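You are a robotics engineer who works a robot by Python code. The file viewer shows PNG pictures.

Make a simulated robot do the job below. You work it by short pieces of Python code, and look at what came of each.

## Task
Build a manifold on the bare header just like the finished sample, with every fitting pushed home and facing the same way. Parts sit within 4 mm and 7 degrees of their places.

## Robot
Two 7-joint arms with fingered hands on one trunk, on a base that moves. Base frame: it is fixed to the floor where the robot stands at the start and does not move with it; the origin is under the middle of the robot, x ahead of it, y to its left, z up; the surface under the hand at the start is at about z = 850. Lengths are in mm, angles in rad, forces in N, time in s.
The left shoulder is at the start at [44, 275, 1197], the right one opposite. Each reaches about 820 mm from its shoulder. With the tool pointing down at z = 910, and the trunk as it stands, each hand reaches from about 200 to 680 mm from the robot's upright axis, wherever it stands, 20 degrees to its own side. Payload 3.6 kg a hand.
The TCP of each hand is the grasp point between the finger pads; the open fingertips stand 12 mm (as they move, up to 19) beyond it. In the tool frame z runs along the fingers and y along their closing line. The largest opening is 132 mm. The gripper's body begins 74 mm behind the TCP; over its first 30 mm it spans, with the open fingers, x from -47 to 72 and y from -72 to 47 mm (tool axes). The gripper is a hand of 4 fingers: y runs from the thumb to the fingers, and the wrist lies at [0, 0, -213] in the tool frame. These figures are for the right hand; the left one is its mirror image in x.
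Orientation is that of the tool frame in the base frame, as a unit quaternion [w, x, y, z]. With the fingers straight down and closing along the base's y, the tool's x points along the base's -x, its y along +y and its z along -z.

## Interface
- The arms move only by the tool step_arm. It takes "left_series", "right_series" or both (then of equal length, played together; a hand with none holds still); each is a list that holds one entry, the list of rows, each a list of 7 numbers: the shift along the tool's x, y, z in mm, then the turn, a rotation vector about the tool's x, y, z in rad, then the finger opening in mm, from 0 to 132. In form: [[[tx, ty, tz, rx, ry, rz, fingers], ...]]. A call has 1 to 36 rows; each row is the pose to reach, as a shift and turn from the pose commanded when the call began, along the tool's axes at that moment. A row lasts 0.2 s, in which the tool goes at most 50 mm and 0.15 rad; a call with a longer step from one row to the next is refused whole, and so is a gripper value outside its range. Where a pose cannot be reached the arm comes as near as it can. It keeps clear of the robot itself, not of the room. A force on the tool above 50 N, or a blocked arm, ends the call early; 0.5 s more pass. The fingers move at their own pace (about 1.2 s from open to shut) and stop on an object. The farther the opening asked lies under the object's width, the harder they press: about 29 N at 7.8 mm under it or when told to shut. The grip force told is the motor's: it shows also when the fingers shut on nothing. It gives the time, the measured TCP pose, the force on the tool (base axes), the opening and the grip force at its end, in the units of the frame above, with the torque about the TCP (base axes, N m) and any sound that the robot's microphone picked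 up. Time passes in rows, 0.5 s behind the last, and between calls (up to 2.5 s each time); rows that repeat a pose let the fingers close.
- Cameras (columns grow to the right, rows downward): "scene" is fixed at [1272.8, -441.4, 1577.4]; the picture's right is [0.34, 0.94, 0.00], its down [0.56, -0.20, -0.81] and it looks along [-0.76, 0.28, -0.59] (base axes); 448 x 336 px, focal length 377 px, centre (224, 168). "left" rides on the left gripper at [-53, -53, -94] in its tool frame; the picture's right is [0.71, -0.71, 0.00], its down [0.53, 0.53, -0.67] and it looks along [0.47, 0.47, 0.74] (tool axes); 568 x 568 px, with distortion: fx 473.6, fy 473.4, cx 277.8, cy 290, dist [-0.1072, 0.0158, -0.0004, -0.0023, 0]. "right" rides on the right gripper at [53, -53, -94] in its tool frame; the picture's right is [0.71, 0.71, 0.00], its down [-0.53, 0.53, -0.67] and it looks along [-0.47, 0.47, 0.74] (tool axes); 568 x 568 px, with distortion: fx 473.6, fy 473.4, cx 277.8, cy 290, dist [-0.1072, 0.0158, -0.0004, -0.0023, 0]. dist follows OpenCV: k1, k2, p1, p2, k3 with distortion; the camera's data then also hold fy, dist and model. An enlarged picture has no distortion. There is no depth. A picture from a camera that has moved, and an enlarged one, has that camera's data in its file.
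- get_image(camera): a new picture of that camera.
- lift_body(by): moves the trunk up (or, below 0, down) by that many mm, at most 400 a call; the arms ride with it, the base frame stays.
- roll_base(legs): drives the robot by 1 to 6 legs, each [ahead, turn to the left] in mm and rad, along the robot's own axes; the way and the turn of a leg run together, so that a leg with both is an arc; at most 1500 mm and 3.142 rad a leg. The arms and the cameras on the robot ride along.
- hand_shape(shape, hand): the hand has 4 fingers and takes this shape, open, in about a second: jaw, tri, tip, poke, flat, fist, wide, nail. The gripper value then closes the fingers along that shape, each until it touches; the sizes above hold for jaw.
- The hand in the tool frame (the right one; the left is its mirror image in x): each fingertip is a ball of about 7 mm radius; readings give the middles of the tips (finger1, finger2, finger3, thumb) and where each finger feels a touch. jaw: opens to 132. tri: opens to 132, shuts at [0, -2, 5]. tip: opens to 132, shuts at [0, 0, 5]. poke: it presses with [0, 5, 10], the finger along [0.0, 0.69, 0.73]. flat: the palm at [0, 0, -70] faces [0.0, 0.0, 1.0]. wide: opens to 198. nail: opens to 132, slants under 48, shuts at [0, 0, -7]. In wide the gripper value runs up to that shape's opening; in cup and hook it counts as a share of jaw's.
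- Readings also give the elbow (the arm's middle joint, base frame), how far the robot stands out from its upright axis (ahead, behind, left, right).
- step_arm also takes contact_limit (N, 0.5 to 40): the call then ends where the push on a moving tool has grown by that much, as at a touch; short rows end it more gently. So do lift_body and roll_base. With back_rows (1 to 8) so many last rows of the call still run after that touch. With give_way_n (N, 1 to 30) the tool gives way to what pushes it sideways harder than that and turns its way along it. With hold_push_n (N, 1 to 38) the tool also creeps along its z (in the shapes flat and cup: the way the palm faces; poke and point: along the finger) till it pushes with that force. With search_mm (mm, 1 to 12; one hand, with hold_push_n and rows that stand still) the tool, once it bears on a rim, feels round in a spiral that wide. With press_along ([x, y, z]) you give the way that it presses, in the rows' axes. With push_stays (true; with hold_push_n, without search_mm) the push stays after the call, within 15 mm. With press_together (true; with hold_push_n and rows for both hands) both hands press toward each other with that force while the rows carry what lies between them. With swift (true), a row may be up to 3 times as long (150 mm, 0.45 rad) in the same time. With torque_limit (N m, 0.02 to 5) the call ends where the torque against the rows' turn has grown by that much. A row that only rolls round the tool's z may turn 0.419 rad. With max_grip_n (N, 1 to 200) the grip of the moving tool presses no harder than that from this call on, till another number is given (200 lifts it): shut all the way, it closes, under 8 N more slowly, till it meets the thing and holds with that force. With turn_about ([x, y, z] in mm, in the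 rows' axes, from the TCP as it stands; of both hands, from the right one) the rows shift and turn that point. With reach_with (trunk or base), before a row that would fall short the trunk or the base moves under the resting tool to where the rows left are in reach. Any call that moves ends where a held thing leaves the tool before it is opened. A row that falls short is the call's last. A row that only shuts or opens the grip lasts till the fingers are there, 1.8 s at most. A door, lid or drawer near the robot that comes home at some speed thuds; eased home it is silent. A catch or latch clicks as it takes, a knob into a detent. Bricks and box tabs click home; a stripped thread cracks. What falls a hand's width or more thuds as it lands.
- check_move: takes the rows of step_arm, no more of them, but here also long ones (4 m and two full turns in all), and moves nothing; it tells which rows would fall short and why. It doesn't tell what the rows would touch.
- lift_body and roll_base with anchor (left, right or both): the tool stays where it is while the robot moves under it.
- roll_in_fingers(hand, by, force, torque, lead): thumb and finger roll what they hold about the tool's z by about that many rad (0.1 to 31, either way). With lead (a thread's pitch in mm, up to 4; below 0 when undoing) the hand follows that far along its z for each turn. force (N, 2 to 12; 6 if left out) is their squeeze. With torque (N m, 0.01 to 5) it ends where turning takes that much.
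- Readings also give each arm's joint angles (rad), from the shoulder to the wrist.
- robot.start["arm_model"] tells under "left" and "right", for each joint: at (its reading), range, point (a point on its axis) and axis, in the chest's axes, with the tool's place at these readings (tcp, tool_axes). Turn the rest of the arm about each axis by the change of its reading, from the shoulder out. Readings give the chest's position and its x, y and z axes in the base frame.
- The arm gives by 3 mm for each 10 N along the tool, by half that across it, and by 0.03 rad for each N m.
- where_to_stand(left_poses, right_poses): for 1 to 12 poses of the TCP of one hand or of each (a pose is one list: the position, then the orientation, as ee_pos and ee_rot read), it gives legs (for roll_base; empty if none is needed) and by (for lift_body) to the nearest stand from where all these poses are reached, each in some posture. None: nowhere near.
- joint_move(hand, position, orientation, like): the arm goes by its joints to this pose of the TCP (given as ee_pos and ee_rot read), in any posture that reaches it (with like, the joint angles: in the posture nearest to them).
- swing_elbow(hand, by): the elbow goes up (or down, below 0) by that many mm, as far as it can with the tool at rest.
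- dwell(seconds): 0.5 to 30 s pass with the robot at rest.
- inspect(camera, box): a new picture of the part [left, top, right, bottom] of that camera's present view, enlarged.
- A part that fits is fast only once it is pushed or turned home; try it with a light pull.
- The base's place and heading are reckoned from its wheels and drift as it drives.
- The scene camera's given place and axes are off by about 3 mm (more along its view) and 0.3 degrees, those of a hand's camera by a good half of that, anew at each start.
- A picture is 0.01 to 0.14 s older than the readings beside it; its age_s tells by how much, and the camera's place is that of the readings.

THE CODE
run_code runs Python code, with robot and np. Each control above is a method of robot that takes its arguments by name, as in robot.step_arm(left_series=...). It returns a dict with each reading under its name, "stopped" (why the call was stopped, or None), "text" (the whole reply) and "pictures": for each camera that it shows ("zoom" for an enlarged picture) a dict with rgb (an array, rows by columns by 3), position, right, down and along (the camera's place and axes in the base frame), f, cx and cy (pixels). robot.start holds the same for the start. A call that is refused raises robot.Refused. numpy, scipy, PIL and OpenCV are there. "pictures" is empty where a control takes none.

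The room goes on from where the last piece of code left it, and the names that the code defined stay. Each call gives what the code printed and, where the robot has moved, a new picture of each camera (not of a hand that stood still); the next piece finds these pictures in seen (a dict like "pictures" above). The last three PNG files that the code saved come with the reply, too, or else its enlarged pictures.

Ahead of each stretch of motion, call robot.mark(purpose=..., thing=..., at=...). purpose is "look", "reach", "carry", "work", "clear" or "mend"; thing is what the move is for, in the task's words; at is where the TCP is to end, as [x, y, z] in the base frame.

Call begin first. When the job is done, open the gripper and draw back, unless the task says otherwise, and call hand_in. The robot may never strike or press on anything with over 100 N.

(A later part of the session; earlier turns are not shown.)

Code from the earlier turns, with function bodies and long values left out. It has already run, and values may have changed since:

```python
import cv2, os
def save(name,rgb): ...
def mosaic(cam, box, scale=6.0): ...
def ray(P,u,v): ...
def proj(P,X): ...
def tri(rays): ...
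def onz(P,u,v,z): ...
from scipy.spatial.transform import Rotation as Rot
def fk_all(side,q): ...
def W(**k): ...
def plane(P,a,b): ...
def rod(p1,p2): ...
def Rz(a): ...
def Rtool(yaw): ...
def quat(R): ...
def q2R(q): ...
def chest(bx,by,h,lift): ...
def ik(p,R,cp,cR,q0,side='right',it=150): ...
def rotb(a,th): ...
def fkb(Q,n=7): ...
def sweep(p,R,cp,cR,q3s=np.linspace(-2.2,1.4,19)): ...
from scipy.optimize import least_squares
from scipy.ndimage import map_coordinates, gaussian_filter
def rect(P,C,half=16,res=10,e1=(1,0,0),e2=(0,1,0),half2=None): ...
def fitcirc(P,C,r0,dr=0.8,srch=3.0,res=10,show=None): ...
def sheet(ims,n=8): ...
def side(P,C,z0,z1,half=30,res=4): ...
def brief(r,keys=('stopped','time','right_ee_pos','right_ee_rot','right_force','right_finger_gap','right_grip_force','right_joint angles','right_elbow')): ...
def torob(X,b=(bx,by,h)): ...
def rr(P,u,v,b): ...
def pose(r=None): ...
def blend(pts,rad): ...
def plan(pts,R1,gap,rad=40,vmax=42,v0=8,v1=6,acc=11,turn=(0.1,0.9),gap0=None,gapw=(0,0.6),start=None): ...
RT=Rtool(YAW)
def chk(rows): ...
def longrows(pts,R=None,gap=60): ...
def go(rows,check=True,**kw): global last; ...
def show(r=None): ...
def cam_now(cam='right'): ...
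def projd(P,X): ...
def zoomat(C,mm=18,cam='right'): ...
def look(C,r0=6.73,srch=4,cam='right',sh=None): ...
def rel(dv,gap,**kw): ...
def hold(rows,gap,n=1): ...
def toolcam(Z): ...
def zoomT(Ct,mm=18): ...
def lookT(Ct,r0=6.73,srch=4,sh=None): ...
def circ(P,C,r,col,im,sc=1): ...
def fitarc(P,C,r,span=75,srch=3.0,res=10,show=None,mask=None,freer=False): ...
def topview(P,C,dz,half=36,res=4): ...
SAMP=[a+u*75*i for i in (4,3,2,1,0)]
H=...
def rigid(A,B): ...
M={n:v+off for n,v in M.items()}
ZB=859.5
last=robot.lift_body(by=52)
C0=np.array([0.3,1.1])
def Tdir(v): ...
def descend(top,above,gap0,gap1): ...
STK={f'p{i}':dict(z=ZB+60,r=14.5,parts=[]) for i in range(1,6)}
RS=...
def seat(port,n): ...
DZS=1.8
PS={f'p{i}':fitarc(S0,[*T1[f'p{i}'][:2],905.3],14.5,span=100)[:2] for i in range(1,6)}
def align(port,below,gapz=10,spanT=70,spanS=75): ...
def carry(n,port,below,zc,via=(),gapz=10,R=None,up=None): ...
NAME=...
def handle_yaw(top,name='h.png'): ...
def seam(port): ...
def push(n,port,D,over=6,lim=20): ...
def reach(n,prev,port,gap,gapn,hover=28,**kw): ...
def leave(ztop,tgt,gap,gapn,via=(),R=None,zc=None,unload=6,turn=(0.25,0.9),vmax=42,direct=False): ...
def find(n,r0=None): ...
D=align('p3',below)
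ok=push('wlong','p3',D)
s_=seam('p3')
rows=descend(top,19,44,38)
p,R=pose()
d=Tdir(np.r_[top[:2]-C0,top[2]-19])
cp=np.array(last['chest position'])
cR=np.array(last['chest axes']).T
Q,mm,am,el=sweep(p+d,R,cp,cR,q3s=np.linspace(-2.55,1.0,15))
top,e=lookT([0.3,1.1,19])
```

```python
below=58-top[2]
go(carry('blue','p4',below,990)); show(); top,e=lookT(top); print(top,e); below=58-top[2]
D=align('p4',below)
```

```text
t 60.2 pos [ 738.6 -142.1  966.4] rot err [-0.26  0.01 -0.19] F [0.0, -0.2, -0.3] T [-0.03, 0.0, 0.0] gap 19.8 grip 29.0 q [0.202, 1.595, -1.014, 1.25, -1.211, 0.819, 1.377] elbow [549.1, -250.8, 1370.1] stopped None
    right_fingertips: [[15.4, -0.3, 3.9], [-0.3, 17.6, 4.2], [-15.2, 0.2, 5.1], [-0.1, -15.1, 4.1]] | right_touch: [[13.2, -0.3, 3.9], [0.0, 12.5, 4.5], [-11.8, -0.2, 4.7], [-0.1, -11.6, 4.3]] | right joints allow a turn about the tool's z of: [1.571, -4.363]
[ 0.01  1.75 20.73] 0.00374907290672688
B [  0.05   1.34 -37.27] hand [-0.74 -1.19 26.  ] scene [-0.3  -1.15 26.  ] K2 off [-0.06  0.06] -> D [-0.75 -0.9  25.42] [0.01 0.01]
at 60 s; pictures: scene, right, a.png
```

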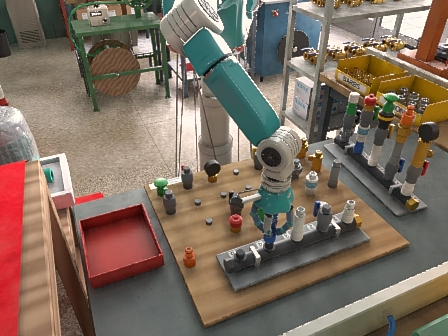

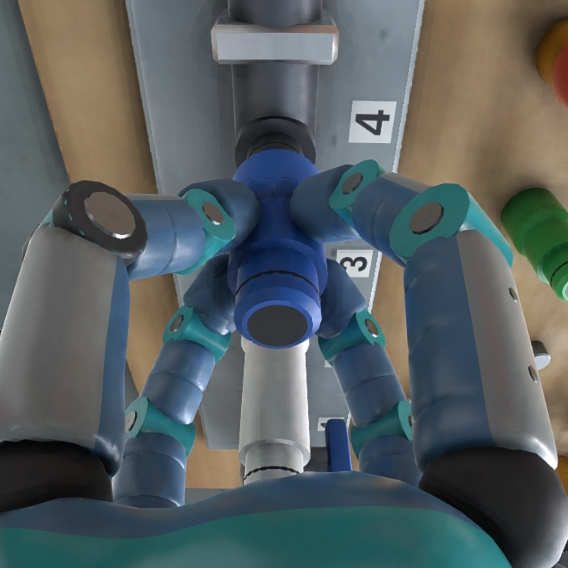

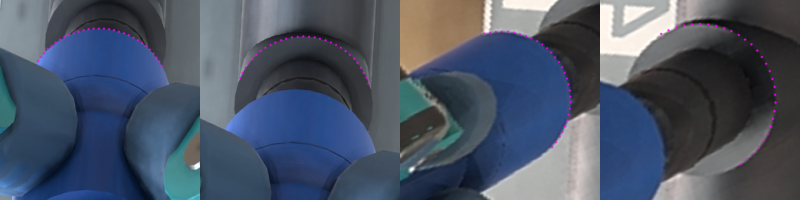

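```python
RMAX=dict(wshort=14.5,blue=14.5,green=14.5,wlong=14.5,glong=14.5,union=22,filter=17.5,strainer=14.5,check=20.5,reg=21,orange=16,vent=17,cap=14.5,spr=20,gauge=25,**{v:18 for v in ('vblue','vred','vyellow','vgreen','vblack')})
FRONT=np.array([-np.cos(np.radians(3.3)),-np.sin(np.radians(3.3))])
def cyls(n,xy,zb):
    zt=zb+H[n]; c=[]
    if n in RS: c+=[(n,xy,RMAX[n],zb,zt-16),(n,xy,10,zb,zt)]
    elif n=='vent': c+=[(n,xy,17,zb,zt-8),(n,xy,6,zb,zt)]
    elif n=='orange': c+=[(n,xy,16,zb,zt-18),(n,xy,9,zb,zt)]
    else: c+=[(n,xy,RMAX[n],zb,zt)]
    if n[0]=='v' and n!='vent': c.append((n+'.handle',xy+FRONT*33,7,zt-58,zt-14))
    if n=='strainer': c+=[(n+'.branch',xy+FRONT*20,8,zb+20,zb+48),(n+'.branch',xy+FRONT*32,10,zb+28,zb+56)]
    return c
def world(skip=()):
    placed=[n for s in STK.values() for n in s['parts']]; c=[]
    for n in NAME:
        if n not in placed and n not in skip: c+=cyls(n,M[n],ZB)
    for pn,s in STK.items():
        z=ZB+44
        if pn not in skip:
            c+=[(pn,M[pn],17,ZB,z),(pn,M[pn],10,ZB,z+16)]
            for n in s['parts']: c+=cyls(n,M[pn],z); z+=H[n]-15.7
    for x in SAMP: c.append(('sample',x[:2]+[1,-5],24,850,1135))
    return c
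def handpts(g):
    a=(g-20)/34; pts=[]
    ch=np.array([[g/2+7,-5],[30.5+16.5*a,5-2*a],[42.5+17.5*a,31-3*a],[35,75]])
    for i in range(3):
        for t in np.linspace(0,1,4,endpoint=False):
            r_,h_=ch[i]*(1-t)+ch[i+1]*t
            for ex,ey in ((1,0),(0,1),(-1,0),(0,-1)): pts.append([r_*ex,r_*ey,-h_,8 if (i==0 and t==0) else 9.5])
    for t in np.arange(0,6.28,0.4):
        for h_ in (84,104,130): pts.append([38*np.cos(t),38*np.sin(t),-h_,10])
    pts.append([55,-55,-98,22]); return np.array(pts)
def clearance(rows,skip=(),held=None,below=0,gap=None,zoff=0):
    p,R=pose(); p=p+[0,0,zoff]; W_=world(skip); xy=np.array([c[1] for c in W_]); rr_=np.array([c[2] for c in W_]); z0=np.array([c[3] for c in W_]); z1=np.array([c[4] for c in W_])
    A=np.vstack([[0,0,0,0,0,0,rows[0][6]],rows]); best={}
    for s in np.arange(0,len(A)-1+1e-6,0.2):
        i=min(int(s),len(A)-2); r_=A[i]+(A[i+1]-A[i])*(s-i); hp=handpts(gap or max(r_[6],20))
        if held:
            hp=np.vstack([hp,[[(RMAX[held]-3)*np.cos(t),(RMAX[held]-3)*np.sin(t),z,3] for t in np.arange(0,6.28,0.5) for z in (below-3,below-18)]])
        Rr=R@Rot.from_rotvec(r_[3:6]).as_matrix(); X=p+R@r_[:3]+hp[:,:3]@Rr.T
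        dr=np.maximum(np.linalg.norm(X[:,None,:2]-xy[None],axis=2)-rr_,0); dz=np.maximum(np.maximum(X[:,2:3]-z1,z0-X[:,2:3]),0)
        d=(np.hypot(dr,dz)-hp[:,3:4]).min(0)
        for c,v in zip(W_,d):
            if v<best.get(c[0],(99,))[0]: best[c[0]]=(round(float(v),1),round(float(s),1))
    o=sorted(best.items(),key=lambda kv:kv[1][0])[:4]; print('clearance',o); return o[0][1][0] if o else 99
ok=push('blue','p4',D); save('a.png',seam('p4'))
if ok:
    seat('p4','blue')
    rows=reach('union','blue','p4',44,60,zc=1015,hover=28); c=clearance(rows,zoff=-6,skip=('p4',))
    if c>6: go(rows); show(); top,e=find('union')
```

```text
t 62.1 pos [ 739.2 -140.4  941. ] rot err [-0.21 -0.09 -0.19] F [-6.0, -1.7, 13.3] T [0.02, 0.08, -0.02] gap 20.2 grip 29.0 q [0.215, 1.51, -1.025, 1.157, -1.23, 0.813, 1.347] elbow [550.6, -242.9, 1348.6] stopped None
    right_fingertips: [[15.4, -0.3, 3.9], [-0.3, 16.8, 4.3], [-15.8, 0.1, 3.6], [-0.1, -15.1, 4.1]] | right_touch: [[13.1, -0.1, 4.6], [0.1, 14.0, 3.9], [-11.1, 0.6, 3.9], [-0.1, -11.2, 4.3]] | right joints allow a turn about the tool's z of: [1.745, -4.363] | heard: snap
clearance [('wlong', (6.9, 5.2)), ('union', (26.7, 15.0)), ('p5', (37.5, 0.0)), ('p3', (38.6, 0.0))]
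t 65.6 pos [470.9  78.9 948. ] rot err [ 0.1   0.05 -0.08] F [1.1, -0.3, -0.5] T [0.02, 0.02, -0.02] gap 60.4 grip 0.0 q [0.459, 1.229, -1.063, 2.009, -2.121, 1.178, 2.709] elbow [554.3, -169.3, 1288.1] stopped None
    right_fingertips: [[37.5, -0.6, 5.0], [-0.5, 37.5, 4.9], [-37.5, 0.0, 5.1], [1.5, -36.9, 5.0]] | right joints allow a turn about the tool's z of: [0.349, -6.283]
union expected [ -0.12   1.93 -27.5 ] seen [ -0.02  -0.04 -25.22] 0.002
at 66 s; pictures: scene, right, a.png
```

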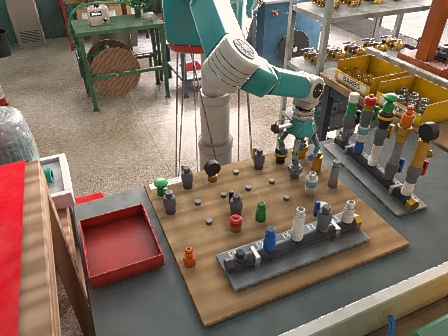

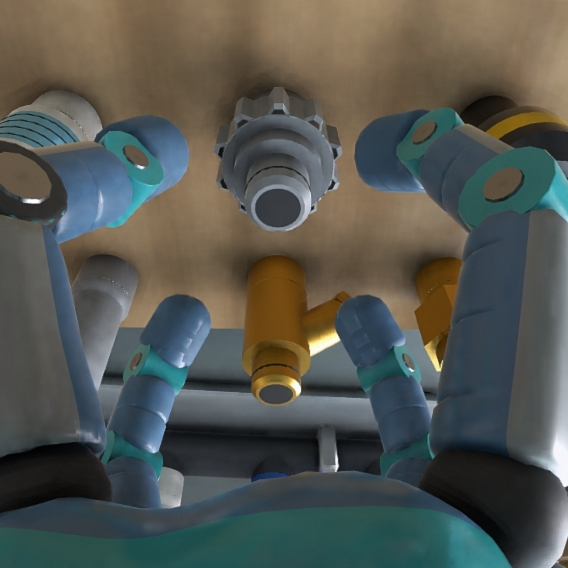

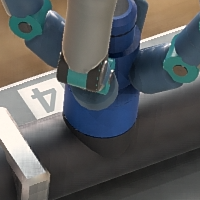

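```python
def ribs(top):
    Z=zoomT(top-[0,0,25],mm=28); im=rect(Z,top-[0,0,25],27,4,(0,-1,0),(-1,0,0)).copy()
    for a in range(0,360,36):
        t=np.radians(273.3+a); cv2.circle(im,(int((27-22*np.sin(t))*4),int((27-22*np.cos(t))*4)),2,(255,0,255),-1)
    return im[:216,:216]
r0_=ribs(top)
rows=descend(top,28,60,54); clearance(rows[:-1],skip=('union',))
go(rows); show(); top,e=lookT([0.3,1.1,28]); print(top,e); save('a.png',np.hstack([r0_,ribs(top)]))
```

```text
clearance [('strainer.branch', (24.4, 4.0)), ('reg', (27.4, 4.0)), ('vyellow', (28.3, 4.0)), ('check', (31.7, 4.0))]
t 67.9 pos [471.   76.7 896.5] rot err [0.1  0.05 0.07] F [0.3, -0.6, 0.1] T [0.0, 0.01, 0.0] gap 40.1 grip 28.8 q [0.41, 1.129, -1.098, 1.864, -2.197, 1.105, 2.667] elbow [540.1, -165.4, 1253.8] stopped None
    right_fingertips: [[24.3, 0.4, 3.7], [-0.1, 27.1, 5.2], [-25.5, -0.4, 4.5], [0.0, -24.2, 3.8]] | right_touch: [[20.3, 1.1, 3.1], [-1.0, 24.0, 5.0], [-23.2, 0.6, 3.3], [-0.9, -20.8, 3.9]] | right joints allow a turn about the tool's z of: [1.047, -6.283]
[ 0.54  4.25 27.29] 0.058479484018763905
at 68 s; pictures: scene, right, a.png
```

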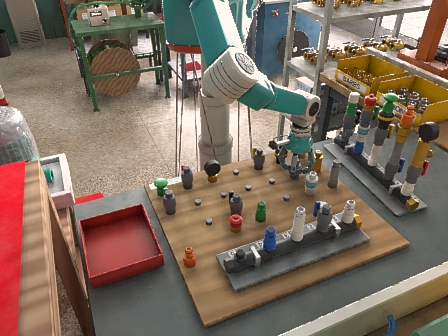

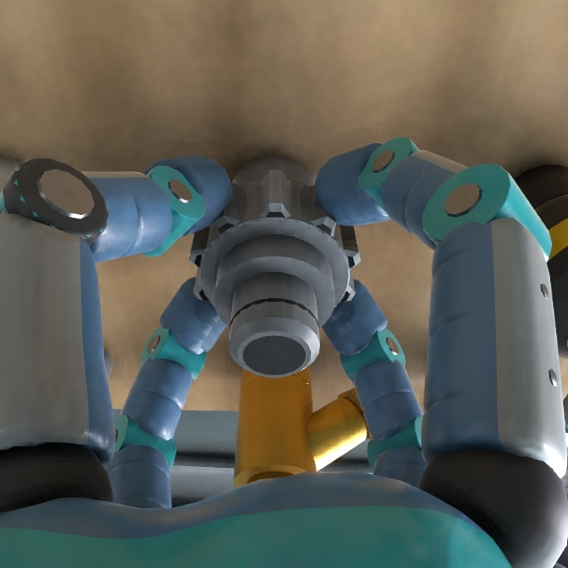

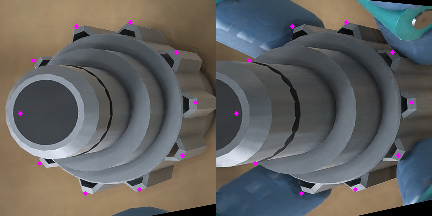

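```python
top,e=lookT(top); print(top,e)
def carry(n,port,top,zc,via=(),gapz=10,R=None,up=None,turn=(0.1,0.9)):
    below=H[n]-top[2]; p,_=pose(); s=STK[port]; tz=s['z']+gapz+below; R=RT if R is None else R
    o=R@RT.T@np.r_[top[:2]+[0.5,0.2],0]; tgt=np.r_[M[port]-o[:2]+[0,0.8],tz]
    robot.mark(purpose='carry',thing=f'{NAME[n]} to port {port[1]}',at=[float(x) for x in (tgt-[0,0,gapz+16]).round(0)])
    z1=up or zc
    pts=[[p[0],p[1],z1],*via,[tgt[0],tgt[1],max(zc,tz+18)],tgt]
    rows=plan(pts,R,0,rad=[min(50,z1-p[2]-22)]+[60]*len(via)+[35],v0=7,acc=9,turn=turn)
    c=clearance(rows,skip=(n,),held=n,below=below,gap=last['right_finger_gap'])
    return rows,c
def align(port,n,top,gapz=10,spanB=60,spanT=70,spanS=75,useTop=False):
    below=H[n]-top[2]; s=STK[port]; sh=[]; Rw=pose()[1]@RT.T
    Z=zoomT([top[0],top[1],-below-gapz/2-6],mm=26)
    B=fitarc(Z,[top[0]+0.5,top[1]+0.2,-below],14.5,span=spanB,show=sh,srch=2.5)
    print('tilt',(B-top)[:2],end=' ')
    if useTop: B=np.array([top[0]+0.5,top[1]+0.2,-below])
    zs=-below-gapz-16
    K=fitarc(Z,[B[0],B[1],zs],s['r'],span=spanT,show=sh,srch=4)
    Dh=Rw@(B-K); dh=Rw@(Z['position']-K); dh/=np.linalg.norm(dh)
    zs2=s['z']+DZS-16; Zs=zoomat([*PS[port],zs2+16],30,cam='scene')
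    B2=fitarc(Zs,[PS[port][0]+Dh[0],PS[port][1]+Dh[1],zs2+16+gapz],14.5,span=spanS,show=sh,srch=3)
    K2=fitarc(Zs,[*PS[port],zs2],s['r'],span=90,show=sh,srch=2)
    Ds=B2-K2; ds=Zs['position']-K2; ds/=np.linalg.norm(ds)
    D,e=tri([(Dh,dh),(Ds,ds)])
    print('B',B,'hand',Dh,'scene',Ds,'K2 off',K2[:2]-PS[port],'-> D',D,np.round(e,2))
    save('a.png',sheet([cv2.resize(x,(200,200),interpolation=cv2.INTER_AREA) for x in sh],4))
    return Rw.T@D
rows,c=carry('union','p5',top,992)
if c>6:
    go(rows); show(); top,e=lookT(top); print(top,e); D=align('p5','union',top)
```

```text
[ 0.54  4.21 27.31] 0.05111195159968229
clearance [('p5', (11.1, 17.0)), ('blue', (19.1, 12.4)), ('reg', (28.5, 0.0)), ('strainer.branch', (30.2, 0.0))]
t 71.8 pos [ 740.4 -218.4  963.1] rot err [0.21 0.09 0.07] F [-0.4, -0.6, -0.9] T [0.02, 0.01, 0.0] gap 40.5 grip 28.9 q [0.019, 1.627, -0.997, 1.161, -0.967, 0.744, 1.084] elbow [539.3, -271.1, 1377.6] stopped None
    right_fingertips: [[24.3, 0.4, 3.7], [-0.1, 27.1, 5.2], [-25.5, -0.4, 4.5], [0.2, -22.4, 3.8]] | right_touch: [[21.3, 0.7, 3.6], [-1.5, 23.6, 4.9], [-23.7, 1.4, 4.8], [-1.3, -19.5, 3.4]] | right joints allow a turn about the tool's z of: [1.92, -4.189]
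[ 0.76  4.62 27.21] 0.05502415012322581
tilt [ 0.04 -2.02] B [  0.81   2.6  -33.79] hand [-1.87 -2.17 26.  ] scene [-0.41 -2.1  26.  ] K2 off [-0.02  0.01] -> D [-1.87 -1.37 24.22] [0.11 0.11]
at 72 s; pictures: scene, right, a.png
```

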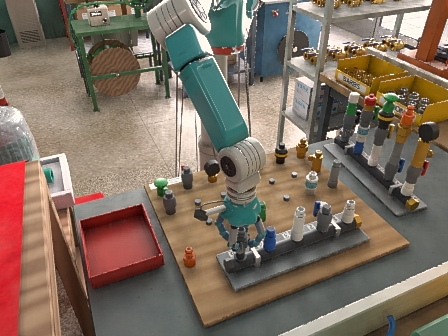

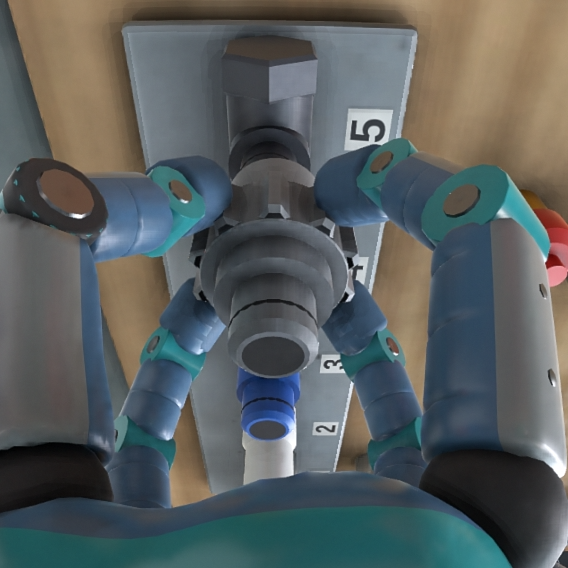

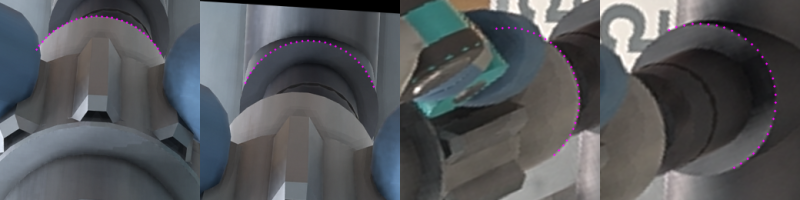

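```python
def lookT3(Ct,r0=6.73):
    Z=zoomT(Ct,mm=r0+8); res=20; half=int(r0+3); im=rect(Z,Ct,half,res); g=gaussian_filter(np.sqrt(im.astype(float)+5),(1.5,1.5,0))
    gy,gx=np.gradient(g,axis=(0,1)); th=np.linspace(0,2*np.pi,120,endpoint=False); c,s=np.cos(th),np.sin(th)
    rr=r0+np.arange(-.7,.71,.02); x=(half+rr[None]*c[:,None])*res; y=(half+rr[None]*s[:,None])*res
    v=np.sqrt(sum((map_coordinates(gx[...,k],[y,x],order=1)*c[:,None]+map_coordinates(gy[...,k],[y,x],order=1)*s[:,None])**2 for k in range(3)))
    re=rr[v.argmax(1)]; E=np.array(Ct)+np.stack([re*c,re*s,0*c],1); o=Z['position']; d=E-o
    def f(p):
        n=np.array([p[3],p[4],1.]); t=((p[:3]-o)@n)/(d@n); return np.linalg.norm(o+d*t[:,None]-p[:3],axis=1)-r0
    r=least_squares(f,np.r_[Ct,0,0],loss='soft_l1',f_scale=0.05); return r.x[:3],r.x[3:],np.median(np.abs(r.fun))
top3,nt,e=lookT3(top); print(top3,np.degrees(nt),e, 'bottom',top3-61*np.r_[nt,1])
D=align('p5','union',top3)
```

```text
[ 0.82  3.48 28.19] [0.01 1.34] 0.010669438097664852 bottom [  0.81   2.05 -32.81]
tilt [ 0.01 -1.35] B [  0.83   2.13 -32.81] hand [-1.86 -2.23 26.  ] scene [-0.41 -2.09 26.  ] K2 off [-0.01  0.  ] -> D [-1.87 -1.39 24.21] [0.08 0.08]
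at 72 s; pictures: a.png
```

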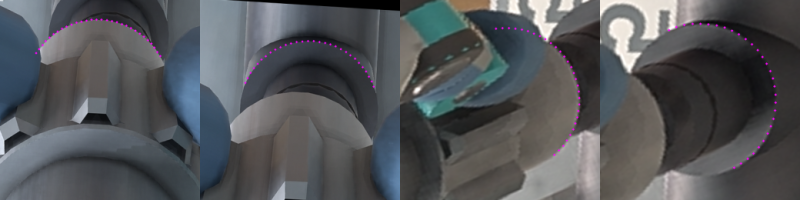

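```python
NB=np.radians([-0.4,-0.15])   # what an upright part reads in the hand camera
def push(n,port,D,top=None,nt=None,dyaw=0,over=6,lim=20):
    p,R=pose(); d=Tdir([-D[0],-D[1],0]); dz=np.array([0,0,-1.]); w=np.zeros(3)
    if nt is not None:
        t=nt-NB
        if np.linalg.norm(t)>0.01: w=Tdir([t[1],-t[0],0])
    w=w+[0,0,dyaw]
    if top is not None: d=d-np.cross(w,Tdir(top-[0,0,H[n]]))
    robot.mark(purpose='work',thing=f'push the {NAME[n]} home on port {port[1]}',at=[float(x) for x in (p+d+dz*D[2]).round(0)])
    rows=plan([p+d+dz*3,p+d+dz*(D[2]+over)],Rot.from_rotvec(w).as_matrix()@R,0,rad=2,vmax=5,v0=5,v1=5,turn=(0,0.15))
    go(rows,contact_limit=lim); show()
    return 'snap' in last['text']
ok=push('union','p5',D,top3,nt); save('a.png',seam('p5'))
if ok: seat('p5','union')
# what the red valve's pick needs
for yaw in (48.6,138.6,-41.4):
    Rr=Rtool(np.radians(yaw)); print(yaw,chk(longrows([(743,-215,1000),(600,-230,1000),(404,-244,975),(404,-244,905),(404,-244,960),(450,-215,995),(600,-50,1020),(700,70,1035),(725,84,1015)],R=Rr)))
```

```text
t 73.7 pos [ 742.8 -217.9  939.4] rot err [ 1.32 -0.41  0.17] F [-3.0, -1.8, 12.6] T [-0.01, 0.1, -0.03] gap 40.5 grip 29.2 q [0.028, 1.541, -0.991, 1.068, -0.962, 0.733, 1.03] elbow [538.3, -270.4, 1351.4] stopped None
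    right_fingertips: [[24.3, 0.4, 3.7], [0.6, 27.4, 4.4], [-25.5, -0.4, 4.5], [0.2, -22.4, 3.8]] | right_touch: [[21.2, 0.6, 4.3], [-1.1, 23.8, 4.0], [-23.0, 0.8, 4.2], [-0.5, -19.9, 4.2]] | right joints allow a turn about the tool's z of: [2.094, -4.014] | heard: snap
48.6 every row is in reach
138.6 every row is in reach
-41.4 every row is in reach
at 74 s; pictures: scene, right, a.png
```

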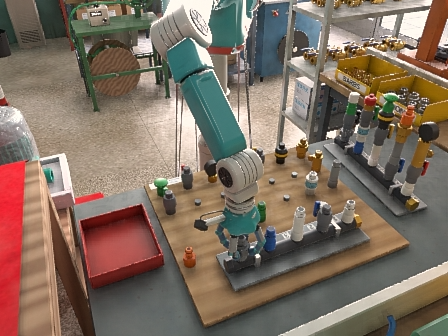

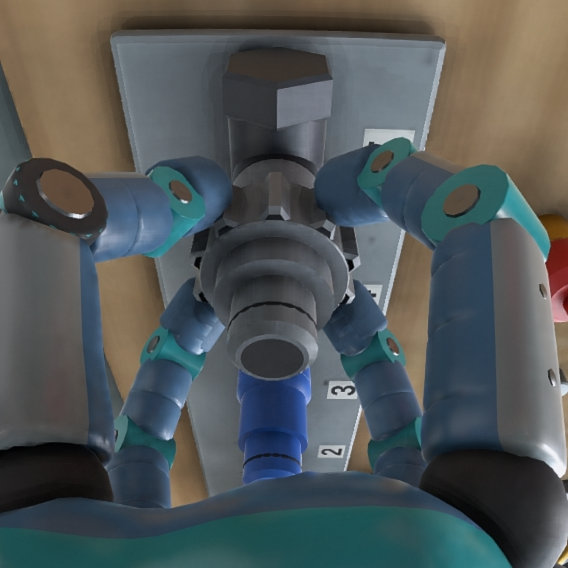

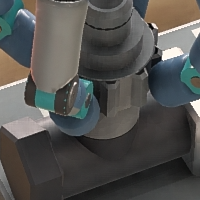

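```python
def find(n):
    p,R=pose(); g=RT@R.T@(np.r_[M[n],ZB+H[n]]-p); r0={'orange':4.4,'vent':6.0,'cap':11.0}.get(n,6.73)
    best=None
    for dz in (1,-3,5):
        X,e=lookT(g+[0,0,dz],r0=r0,srch=6)
        if best is None or e<best[1]: best=(X,e)
        if e<0.02: break
    X,nt,e=lookT3(best[0],r0)
    print(n,'expected',g,'seen',X,'tilt',np.degrees(nt),round(e,3)); return X,e
def inhand(g,r0=6.73):
    X,e=lookT(g,r0=r0); X,nt,e=lookT3(X,r0); print('in hand',X,'tilt',np.degrees(nt-NB),round(e,3)); return X,nt
rows=reach('vred','union','p5',58,54,zc=1000); c=clearance(rows,zoff=-6,skip=('p5',))
if c>6: go(rows); show(); top,e=find('vred'); save('a.png',seam('p5'))
```

```text
clearance [('vred', (24.4, 15.0)), ('blue', (31.0, 0.0)), ('vred.handle', (32.8, 15.0)), ('gauge', (35.7, 15.0))]
t 79.9 pos [ 404.8 -242.6  958.4] rot err [ 0.3  -0.11  0.07] F [0.6, 0.1, -0.2] T [0.02, 0.01, -0.04] gap 54.4 grip 0.1 q [-0.757, 1.765, -0.819, 2.349, 0.014, -0.557, 0.136] elbow [506.4, -317.9, 1432.1] stopped None
    right_fingertips: [[33.6, 0.4, 4.8], [-0.4, 32.8, 5.4], [-34.7, 0.2, 5.4], [-0.5, -32.6, 4.6]] | right joints allow a turn about the tool's z of: [3.142, -3.316]
vred expected [ -0.61  -1.34 -27.89] seen [  0.08  -1.27 -25.35] tilt [0.25 0.35] 0.01
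at 80 s; pictures: scene, right, a.png
```

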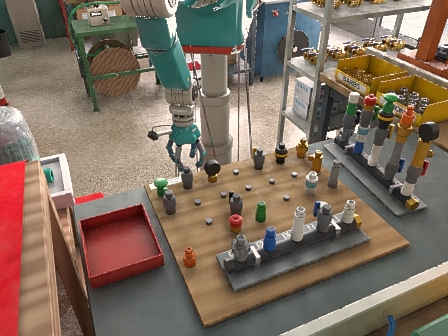

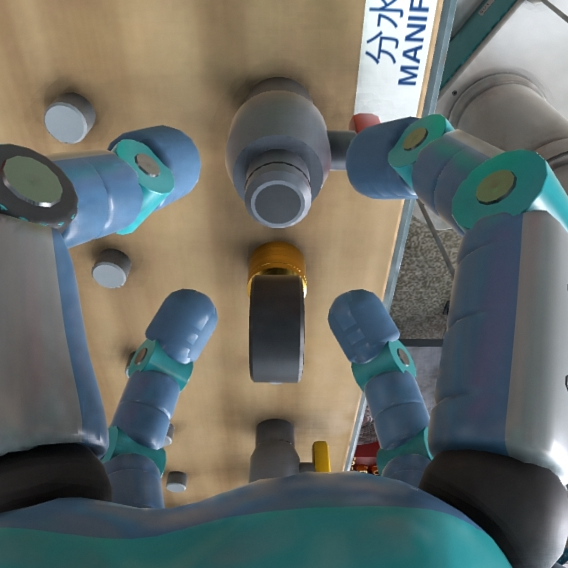

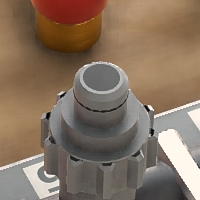

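```python
p,R=pose(); gT=RT@R.T@(np.r_[M['gauge'],ZB+40]-p); ZG=zoomT(gT,mm=42); ZGp=(p.copy(),R.copy(),top.copy())
rows=descend(top,25,54,48); clearance(rows[:-1],skip=('vred',))
go(rows); show(); top,nt=inhand([0.3,1.1,25]); save('a.png',np.hstack([ZG['rgb'],cv2.resize(handle_yaw(top),(284,568))]))
```

```text
clearance [('gauge', (22.9, 4.0)), ('vgreen.handle', (29.3, 4.0)), ('spr', (30.0, 4.0)), ('vgreen', (36.8, 4.0))]
t 82.1 pos [ 402.9 -243.2  906.4] rot err [ 0.3  -0.11  0.07] F [0.5, -0.3, 0.2] T [0.02, 0.01, 0.0] gap 28.9 grip 26.1 q [-0.635, 1.569, -0.899, 2.197, 0.115, -0.574, -0.051] elbow [492.9, -340.2, 1376.7] stopped None
    right_fingertips: [[22.1, -0.2, 5.5], [-0.2, 22.2, 4.9], [-21.2, 0.0, 4.2], [0.5, -20.3, 5.3]] | right_touch: [[17.8, -0.2, 6.0], [0.0, 18.8, 5.5], [-17.0, -0.3, 5.2], [-0.5, -16.6, 4.8]] | right joints allow a turn about the tool's z of: [5.061, -3.84]
in hand [ 0.06  0.82 26.58] tilt [0.24 0.  ] 0.009
at 82 s; pictures: scene, right, a.png
```

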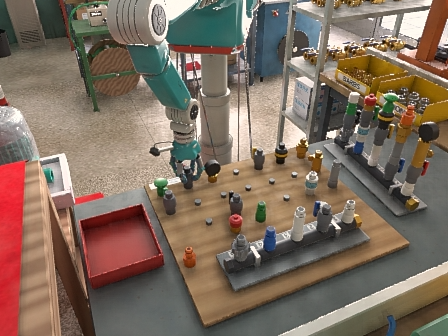

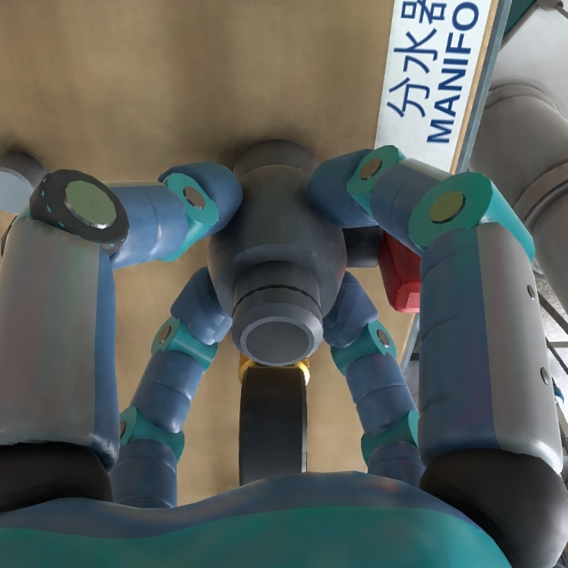

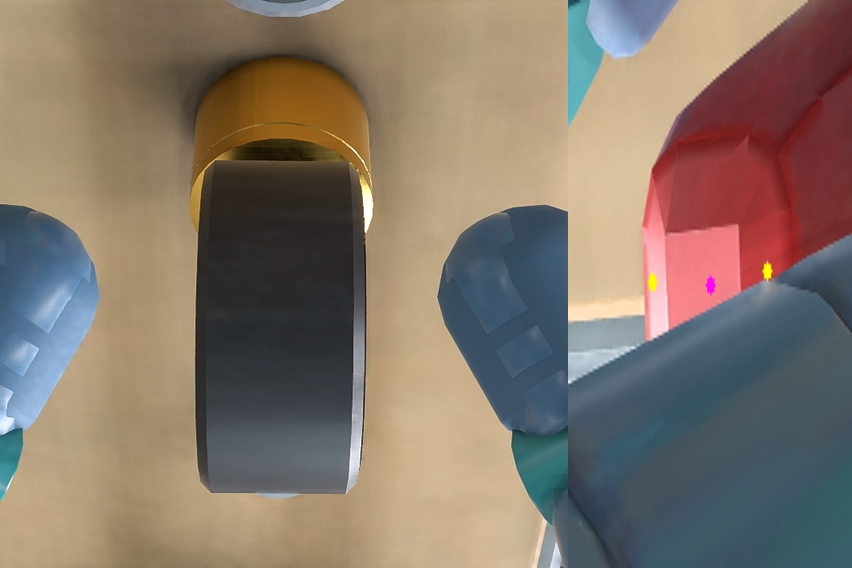

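```python
rows,c=carry('vred','p1',top,1036,up=985,via=[(520,-120,1018)])
if c>6:
    go(rows); show(); top,nt=inhand(top); D=align('p1','vred',top)
```

```text
clearance [('wshort', (11.0, 18.0)), ('gauge', (22.1, 0.0)), ('vblue.handle', (28.9, 13.0)), ('vblue', (33.0, 14.2))]
t 86.3 pos [ 728.3   80.7 1014.6] rot err [ 0.1   0.05 -0.19] F [0.5, 0.6, -1.0] T [-0.02, -0.01, 0.01] gap 29.3 grip 20.3 q [0.499, 1.152, -0.545, 1.141, 1.281, -1.396, -1.4] elbow [556.0, -144.3, 1287.7] stopped None
    right_fingertips: [[22.1, -0.2, 5.5], [-1.0, 22.4, 4.3], [-19.6, 0.1, 5.5], [0.5, -20.3, 5.3]] | right_touch: [[17.6, 0.7, 5.1], [-0.1, 18.3, 4.0], [-17.3, 0.6, 4.9], [0.2, -17.1, 5.2]] | right joints allow a turn about the tool's z of: [4.538, -1.571]
in hand [ 0.56  0.69 26.77] tilt [0.35 0.05] 0.008
tilt [0.09 0.57] B [  0.65   1.26 -44.23] hand [ 2.78 -4.39 25.99] scene [ 5.22 -5.34 26.  ] K2 off [-0.13  0.05] -> D [ 2.67 -2.91 23.07] [0.04 0.04]
at 86 s; pictures: scene, right, a.png
```

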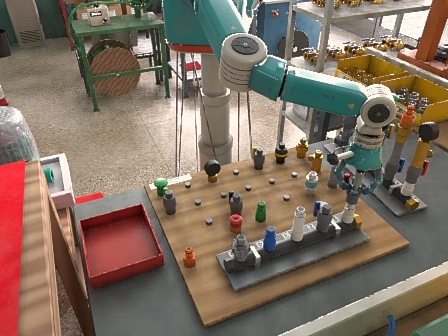

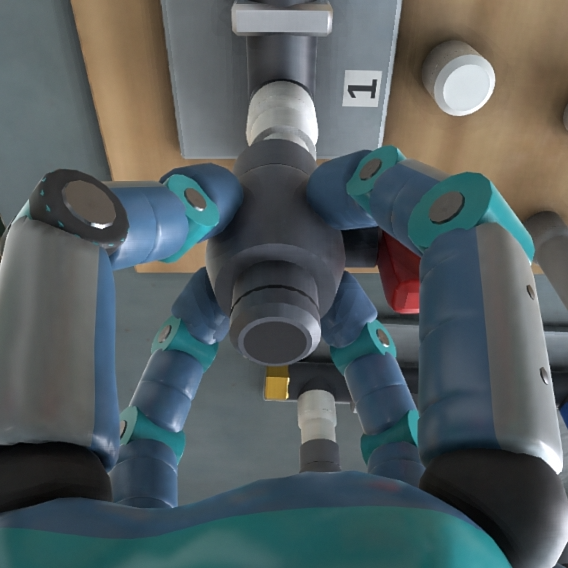

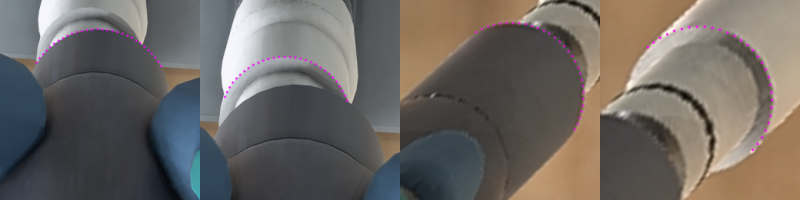

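```python
RC=[q2R(last['right_ee_rot'])]; RC[0]=Rot.from_rotvec(0.5*Rot.from_matrix(RC[0]@RT.T).as_rotvec()).as_matrix()@RT
def pose(r=None):
    if r is None: return np.array(last['right_ee_pos'],float),RC[0]
    return np.array(r['right_ee_pos'],float),q2R(r['right_ee_rot'])
def go(rows,check=True,**kw):
    global last
    if check:
        t=chk(rows)
        if 'every row is in reach' not in t: raise RuntimeError(t)
    last=robot.step_arm(right_series=[rows],**kw)
    Rp_=RC[0]@Rot.from_rotvec(rows[-1][3:6]).as_matrix(); Rm=q2R(last['right_ee_rot'])
    k_=1.0 if last['stopped'] else 0.3
    RC[0]=Rot.from_rotvec(k_*Rot.from_matrix(Rm@Rp_.T).as_rotvec()).as_matrix()@Rp_
    return last
ok=push('vred','p1',D,top,nt); top2,_=inhand(top); save('a.png',np.hstack([handle_yaw(top2),seam('p1')]))
if ok:
    seat('p1','vred')
    rows=reach('glong','vred','p1',54,44); c=clearance(rows,zoff=-6,skip=('p1',))
    if c>6: go(rows); show(); top,e=find('glong')
```

```text
t 88.0 pos [725.9  84.1 994.7] rot err [-0.1  -0.05 -0.44] F [0.6, -1.1, 15.9] T [-0.06, 0.0, 0.0] gap 29.8 grip 29.2 q [0.508, 1.105, -0.564, 1.087, 1.251, -1.368, -1.415] elbow [551.6, -138.6, 1277.3] stopped None
    right_fingertips: [[21.0, 0.3, 3.9], [-1.0, 22.4, 4.3], [-19.1, 0.5, 4.7], [0.4, -19.0, 5.3]] | right_touch: [[18.5, -0.1, 4.4], [0.4, 18.4, 4.6], [-17.0, 0.6, 4.3], [-0.3, -17.0, 5.4]] | right joints allow a turn about the tool's z of: [5.411, -1.571]
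in hand [ 0.74  1.04 27.82] tilt [0.7  0.44] 0.011
at 88 s; pictures: scene, right, a.png
```

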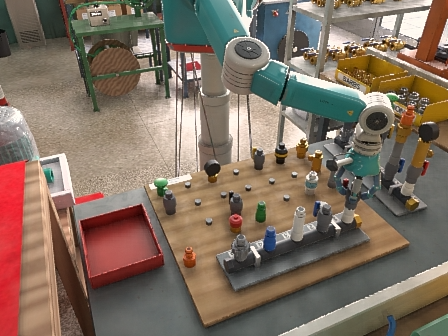

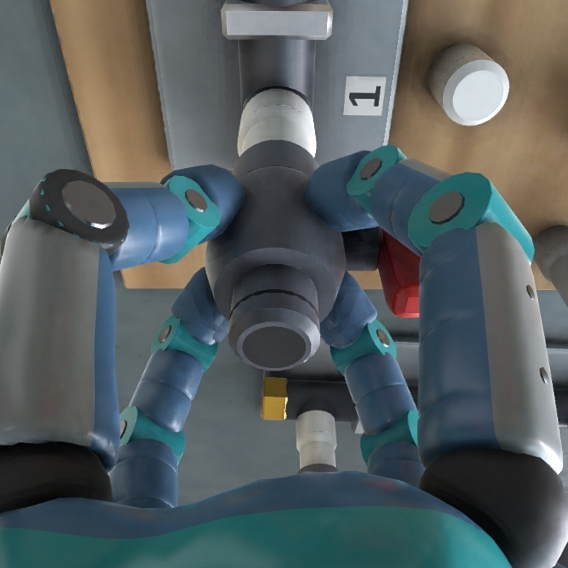

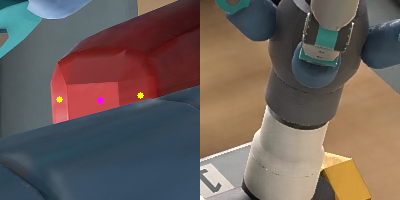

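```python
go([[0,0,3,0,0,0,0],[0,0,6,0,0,0,0]],contact_limit=15); show()
top2,_=inhand(top2); save('a.png',np.hstack([handle_yaw(top2),seam('p1')]))
```

```text
t 88.7 pos [725.5  83.1 989.5] rot err [-0.1  -0.05 -0.44] F [-0.1, -0.8, 17.3] T [-0.04, 0.03, -0.01] gap 29.9 grip 28.9 q [0.51, 1.094, -0.565, 1.072, 1.248, -1.36, -1.422] elbow [550.1, -135.5, 1272.8] stopped None
    right_fingertips: [[21.0, 0.3, 3.9], [-1.0, 22.4, 4.3], [-19.1, 0.5, 4.7], [0.4, -19.0, 5.3]] | right_touch: [[19.2, 0.1, 4.1], [0.0, 18.2, 3.9], [-16.4, -0.2, 4.5], [-0.5, -17.2, 5.2]] | right joints allow a turn about the tool's z of: [5.411, -1.571] | heard: snap
in hand [ 0.64  0.95 27.95] tilt [0.6  0.33] 0.011
at 89 s; pictures: scene, right, a.png
```

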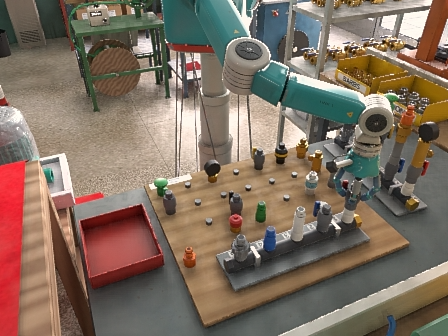

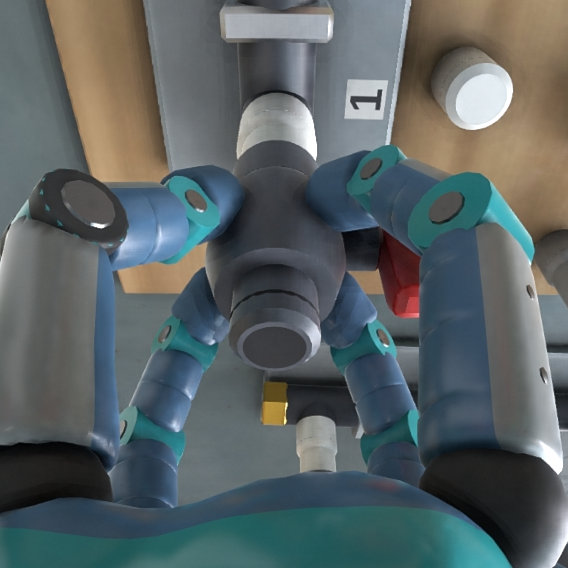

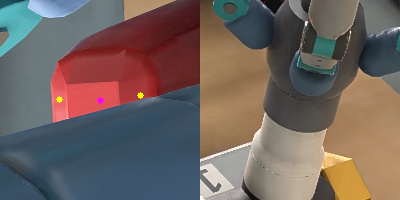

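```python
def next_part(n,prev,port,gap,gapn,minc=6,**kw):
    if prev not in STK[port]['parts']: seat(port,prev)
    u=float(np.clip(last['right_force'][2]*0.52,0,14))
    rows=reach(n,prev,port,gap,gapn,unload=u,**kw); c=clearance(rows,zoff=-u,skip=(port,))
    if c<=minc: raise RuntimeError('too close')
    go(rows); show()
next_part('glong','vred','p1',54,44); top,e=find('glong'); save('a.png',seam('p1'))
```

```text
clearance [('glong', (21.2, 11.0)), ('vblue.handle', (31.0, 0.0)), ('vblue', (31.2, 0.0)), ('filter', (58.1, 11.0))]
t 91.3 pos [550.4 164.5 979.8] rot err [-0.3   0.11  0.07] F [0.4, 0.5, 0.6] T [0.0, 0.0, 0.03] gap 42.3 grip 0.0 q [0.475, 0.972, -0.661, 1.614, 1.063, -1.471, -0.824] elbow [530.8, -121.8, 1235.8] stopped None
    right_fingertips: [[28.7, -0.4, 5.4], [0.0, 28.6, 5.4], [-29.0, 0.1, 5.1], [-0.5, -28.3, 6.7]] | right joints allow a turn about the tool's z of: [5.061, -2.269]
glong expected [  0.7    0.44 -30.3 ] seen [  0.24   0.39 -26.94] tilt [-0.02 -0.1 ] 0.007
at 91 s; pictures: scene, right, a.png
```

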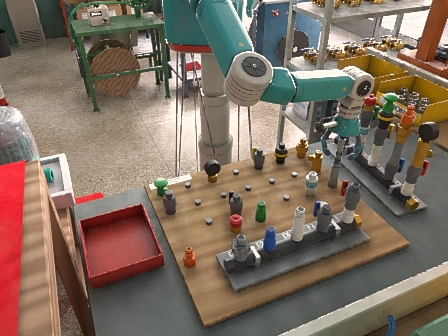

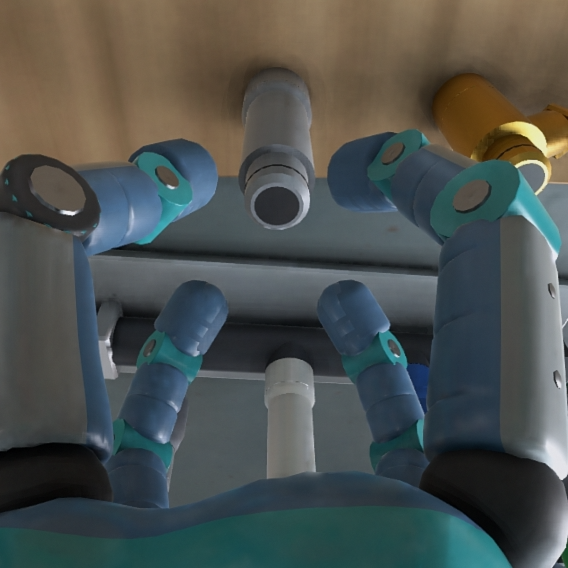

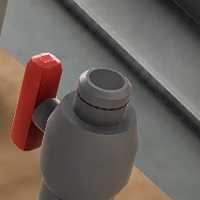

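```python
ZB+=1.5; DZS-=1.5
for s in STK.values(): s['z']+=1.5
def grasp(n,top,above,g0,g1,r0=6.73):
    rows=descend(top,above,g0,g1); c=clearance(rows[:-1],skip=(n,))
    if c<2.5: raise RuntimeError('too close')
    go(rows); show()
    if last['stopped'] or last['right_finger_gap']<8: raise RuntimeError('grasp')
    return inhand([0.3,1.1,above+1],r0)
top,nt=grasp('glong',top,35,44,40)
rows,c=carry('glong','p2',top,1058,up=1015,via=[(660,45,1058)])
if c>6:
    go(rows); show(); top,nt=inhand(top); D=align('p2','glong',top)
```

```text
clearance [('filter', (30.3, 5.0)), ('strainer', (37.7, 5.0)), ('strainer.branch', (63.3, 5.0)), ('cap', (71.5, 5.0))]
t 93.8 pos [548.8 163.9 916.7] rot err [-0.3   0.11  0.07] F [-0.5, 0.3, -0.5] T [-0.04, -0.01, -0.02] gap 18.2 grip 29.8 q [0.449, 0.878, -0.719, 1.457, 0.99, -1.347, -0.881] elbow [516.4, -112.9, 1210.1] stopped None
    right_fingertips: [[14.5, -0.5, 5.0], [-0.2, 17.4, 3.9], [-16.1, 0.1, 3.8], [0.1, -14.0, 4.9]] | right_touch: [[11.5, -0.2, 4.9], [-0.4, 14.6, 3.1], [-12.3, -0.4, 3.8], [-0.6, -9.4, 4.9]] | right joints allow a turn about the tool's z of: [4.887, -2.269]
in hand [-0.07  3.08 36.54] tilt [-0.4   0.94] 0.013
clearance [('vblue', (10.3, 13.0)), ('vred.handle', (24.1, 8.4)), ('vblue.handle', (27.8, 13.0)), ('vred', (33.6, 9.4))]
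t 96.8 pos [ 730.8    7.7 1036.9] rot err [-0.2   0.16  0.07] F [-0.3, -0.3, -0.9] T [-0.02, 0.02, 0.01] gap 18.9 grip 29.3 q [0.267, 1.332, -0.422, 1.312, 1.396, -1.367, -1.433] elbow [552.2, -211.6, 1315.6] stopped None
    right_fingertips: [[14.5, -0.5, 5.0], [-0.2, 17.4, 3.9], [-16.1, 0.1, 3.8], [-0.1, -12.7, 5.5]] | right_touch: [[10.8, -0.7, 5.5], [0.3, 13.8, 3.7], [-12.1, 0.6, 3.9], [0.7, -10.6, 5.4]] | right joints allow a turn about the tool's z of: [4.538, -1.571]
in hand [-0.25  3.25 36.81] tilt [-0.52  1.03] 0.011
tilt [ 1.36 -0.89] B [  1.11   2.36 -53.19] hand [ 0.89 -2.86 26.  ] scene [ 3.24 -3.69 26.  ] K2 off [-0.38  0.56] -> D [ 0.81 -1.61 23.24] [0.03 0.03]
at 97 s; pictures: scene, right, a.png
```

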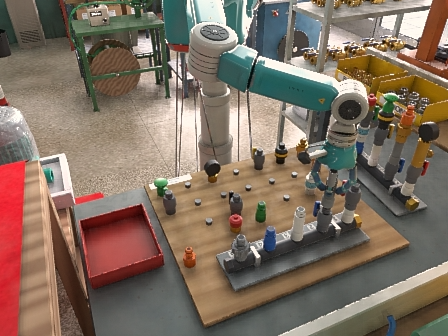

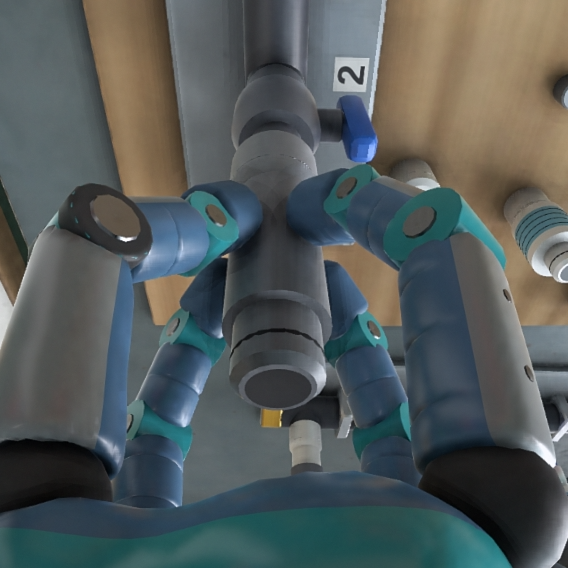

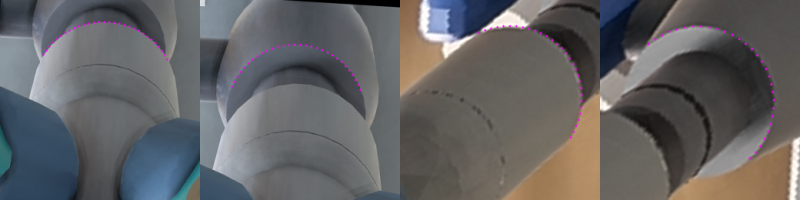

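```python
ok=push('glong','p2',D,top,nt,over=10,lim=30); save('a.png',seam('p2'))
if ok:
    next_part('filter','glong','p2',44,54); top,e=find('filter')
```

```text
t 98.7 pos [ 730.4    6.9 1012.7] rot err [ 1.    0.58 -0.03] F [-1.5, -1.6, 13.9] T [-0.02, 0.06, 0.02] gap 19.4 grip 29.2 q [0.265, 1.281, -0.433, 1.253, 1.379, -1.321, -1.47] elbow [550.3, -202.6, 1301.5] stopped None
    right_fingertips: [[14.8, 0.2, 4.2], [-0.2, 17.4, 3.9], [-16.1, 0.1, 3.8], [-0.4, -13.0, 3.8]] | right_touch: [[12.0, -0.2, 4.5], [-0.4, 13.5, 4.0], [-12.9, 0.3, 4.5], [0.0, -9.8, 4.5]] | right joints allow a turn about the tool's z of: [4.538, -1.396] | heard: snap
clearance [('vred.handle', (24.2, 6.6)), ('filter', (24.5, 12.0)), ('vred', (29.6, 0.0)), ('wlong', (33.9, 0.0))]
t 101.6 pos [555.   86.  957.4] rot err [ 0.16  0.2  -0.08] F [-0.7, 0.1, -0.5] T [0.0, 0.0, -0.02] gap 55.3 grip 0.1 q [0.239, 1.114, -0.59, 1.759, 1.073, -1.349, -0.85] elbow [529.4, -192.9, 1248.5] stopped None
    right_fingertips: [[34.4, 0.3, 5.5], [0.5, 34.4, 5.3], [-34.5, -0.3, 4.7], [0.6, -33.4, 5.1]] | right joints allow a turn about the tool's z of: [5.061, -2.269]
filter expected [  1.     0.18 -27.4 ] seen [ -0.5   -1.06 -25.61] tilt [-0.22  0.31] 0.012
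at 102 s; pictures: scene, right, a.png
```

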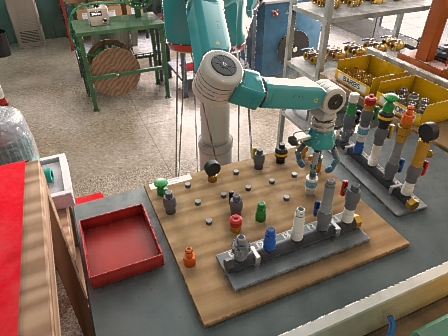

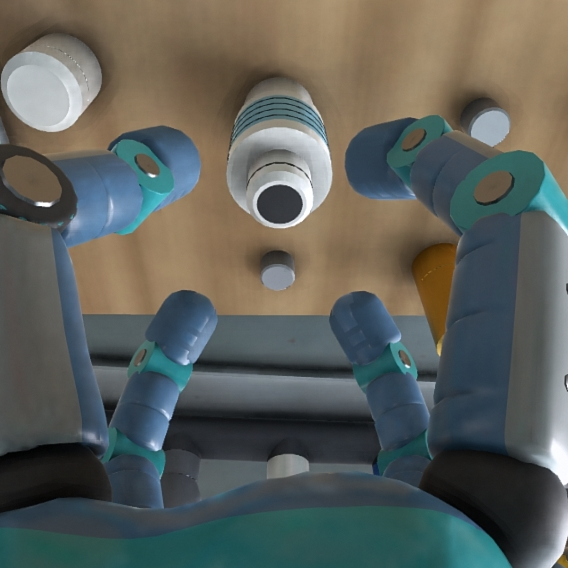

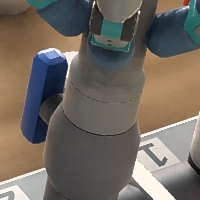

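```python
top,nt=grasp('filter',top+[0.3,0.8,0],25,54,48)
rows,c=carry('filter','p4',top,1038,up=990,via=[(670,-125,1036)],gapz=12)
if c>6:
    go(rows); show(); top,nt=inhand(top); D=align('p4','filter',top)
```

```text
clearance [('cap', (36.5, 4.0)), ('strainer', (41.0, 4.0)), ('strainer.branch', (63.3, 4.0)), ('vred.handle', (83.0, 0.0))]
t 103.8 pos [555.1  86.6 907.6] rot err [ 0.16  0.2  -0.08] F [0.0, 0.2, -0.1] T [0.01, 0.02, 0.0] gap 31.1 grip 17.6 q [0.236, 1.021, -0.648, 1.627, 1.002, -1.264, -0.895] elbow [520.8, -183.6, 1224.7] stopped None
    right_fingertips: [[22.6, 0.3, 5.5], [0.1, 23.2, 5.1], [-20.9, 0.0, 4.9], [0.5, -22.5, 4.8]] | right_touch: [[16.8, -0.1, 6.1], [0.6, 17.0, 4.8], [-15.8, 0.5, 4.3], [-0.2, -16.1, 5.4]] | right joints allow a turn about the tool's z of: [5.061, -2.269]
in hand [ 0.44  0.88 25.39] tilt [0.02 0.64] 0.012
clearance [('blue', (12.7, 14.0)), ('cap', (40.6, 0.0)), ('wlong', (43.0, 12.6)), ('union', (44.5, 14.0))]
t 107.1 pos [ 738.2 -142.1 1018.9] rot err [0.06 0.15 0.07] F [1.0, 1.1, 0.1] T [0.01, 0.02, 0.0] gap 29.0 grip 20.3 q [-0.253, 1.525, -0.25, 1.328, 1.663, -1.086, -1.691] elbow [525.5, -290.5, 1363.6] stopped None
    right_fingertips: [[19.7, -0.1, 4.7], [-0.3, 20.9, 4.2], [-20.4, 0.0, 4.4], [0.1, -19.3, 4.9]] | right_touch: [[17.1, -0.2, 5.0], [0.6, 16.9, 3.5], [-15.9, 0.5, 4.8], [-0.1, -16.1, 5.3]] | right joints allow a turn about the tool's z of: [4.712, -1.222]
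in hand [ 0.99  0.93 26.4 ] tilt [0.66 0.16] 0.011
tilt [-0.31 -0.51] B [  0.68   0.42 -42.6 ] hand [-0.57 -0.61 26.  ] scene [-1.28 -0.56 26.  ] K2 off [-0.13  0.12] -> D [-0.55 -1.   26.85] [0.01 0.01]
at 107 s; pictures: scene, right, a.png
```

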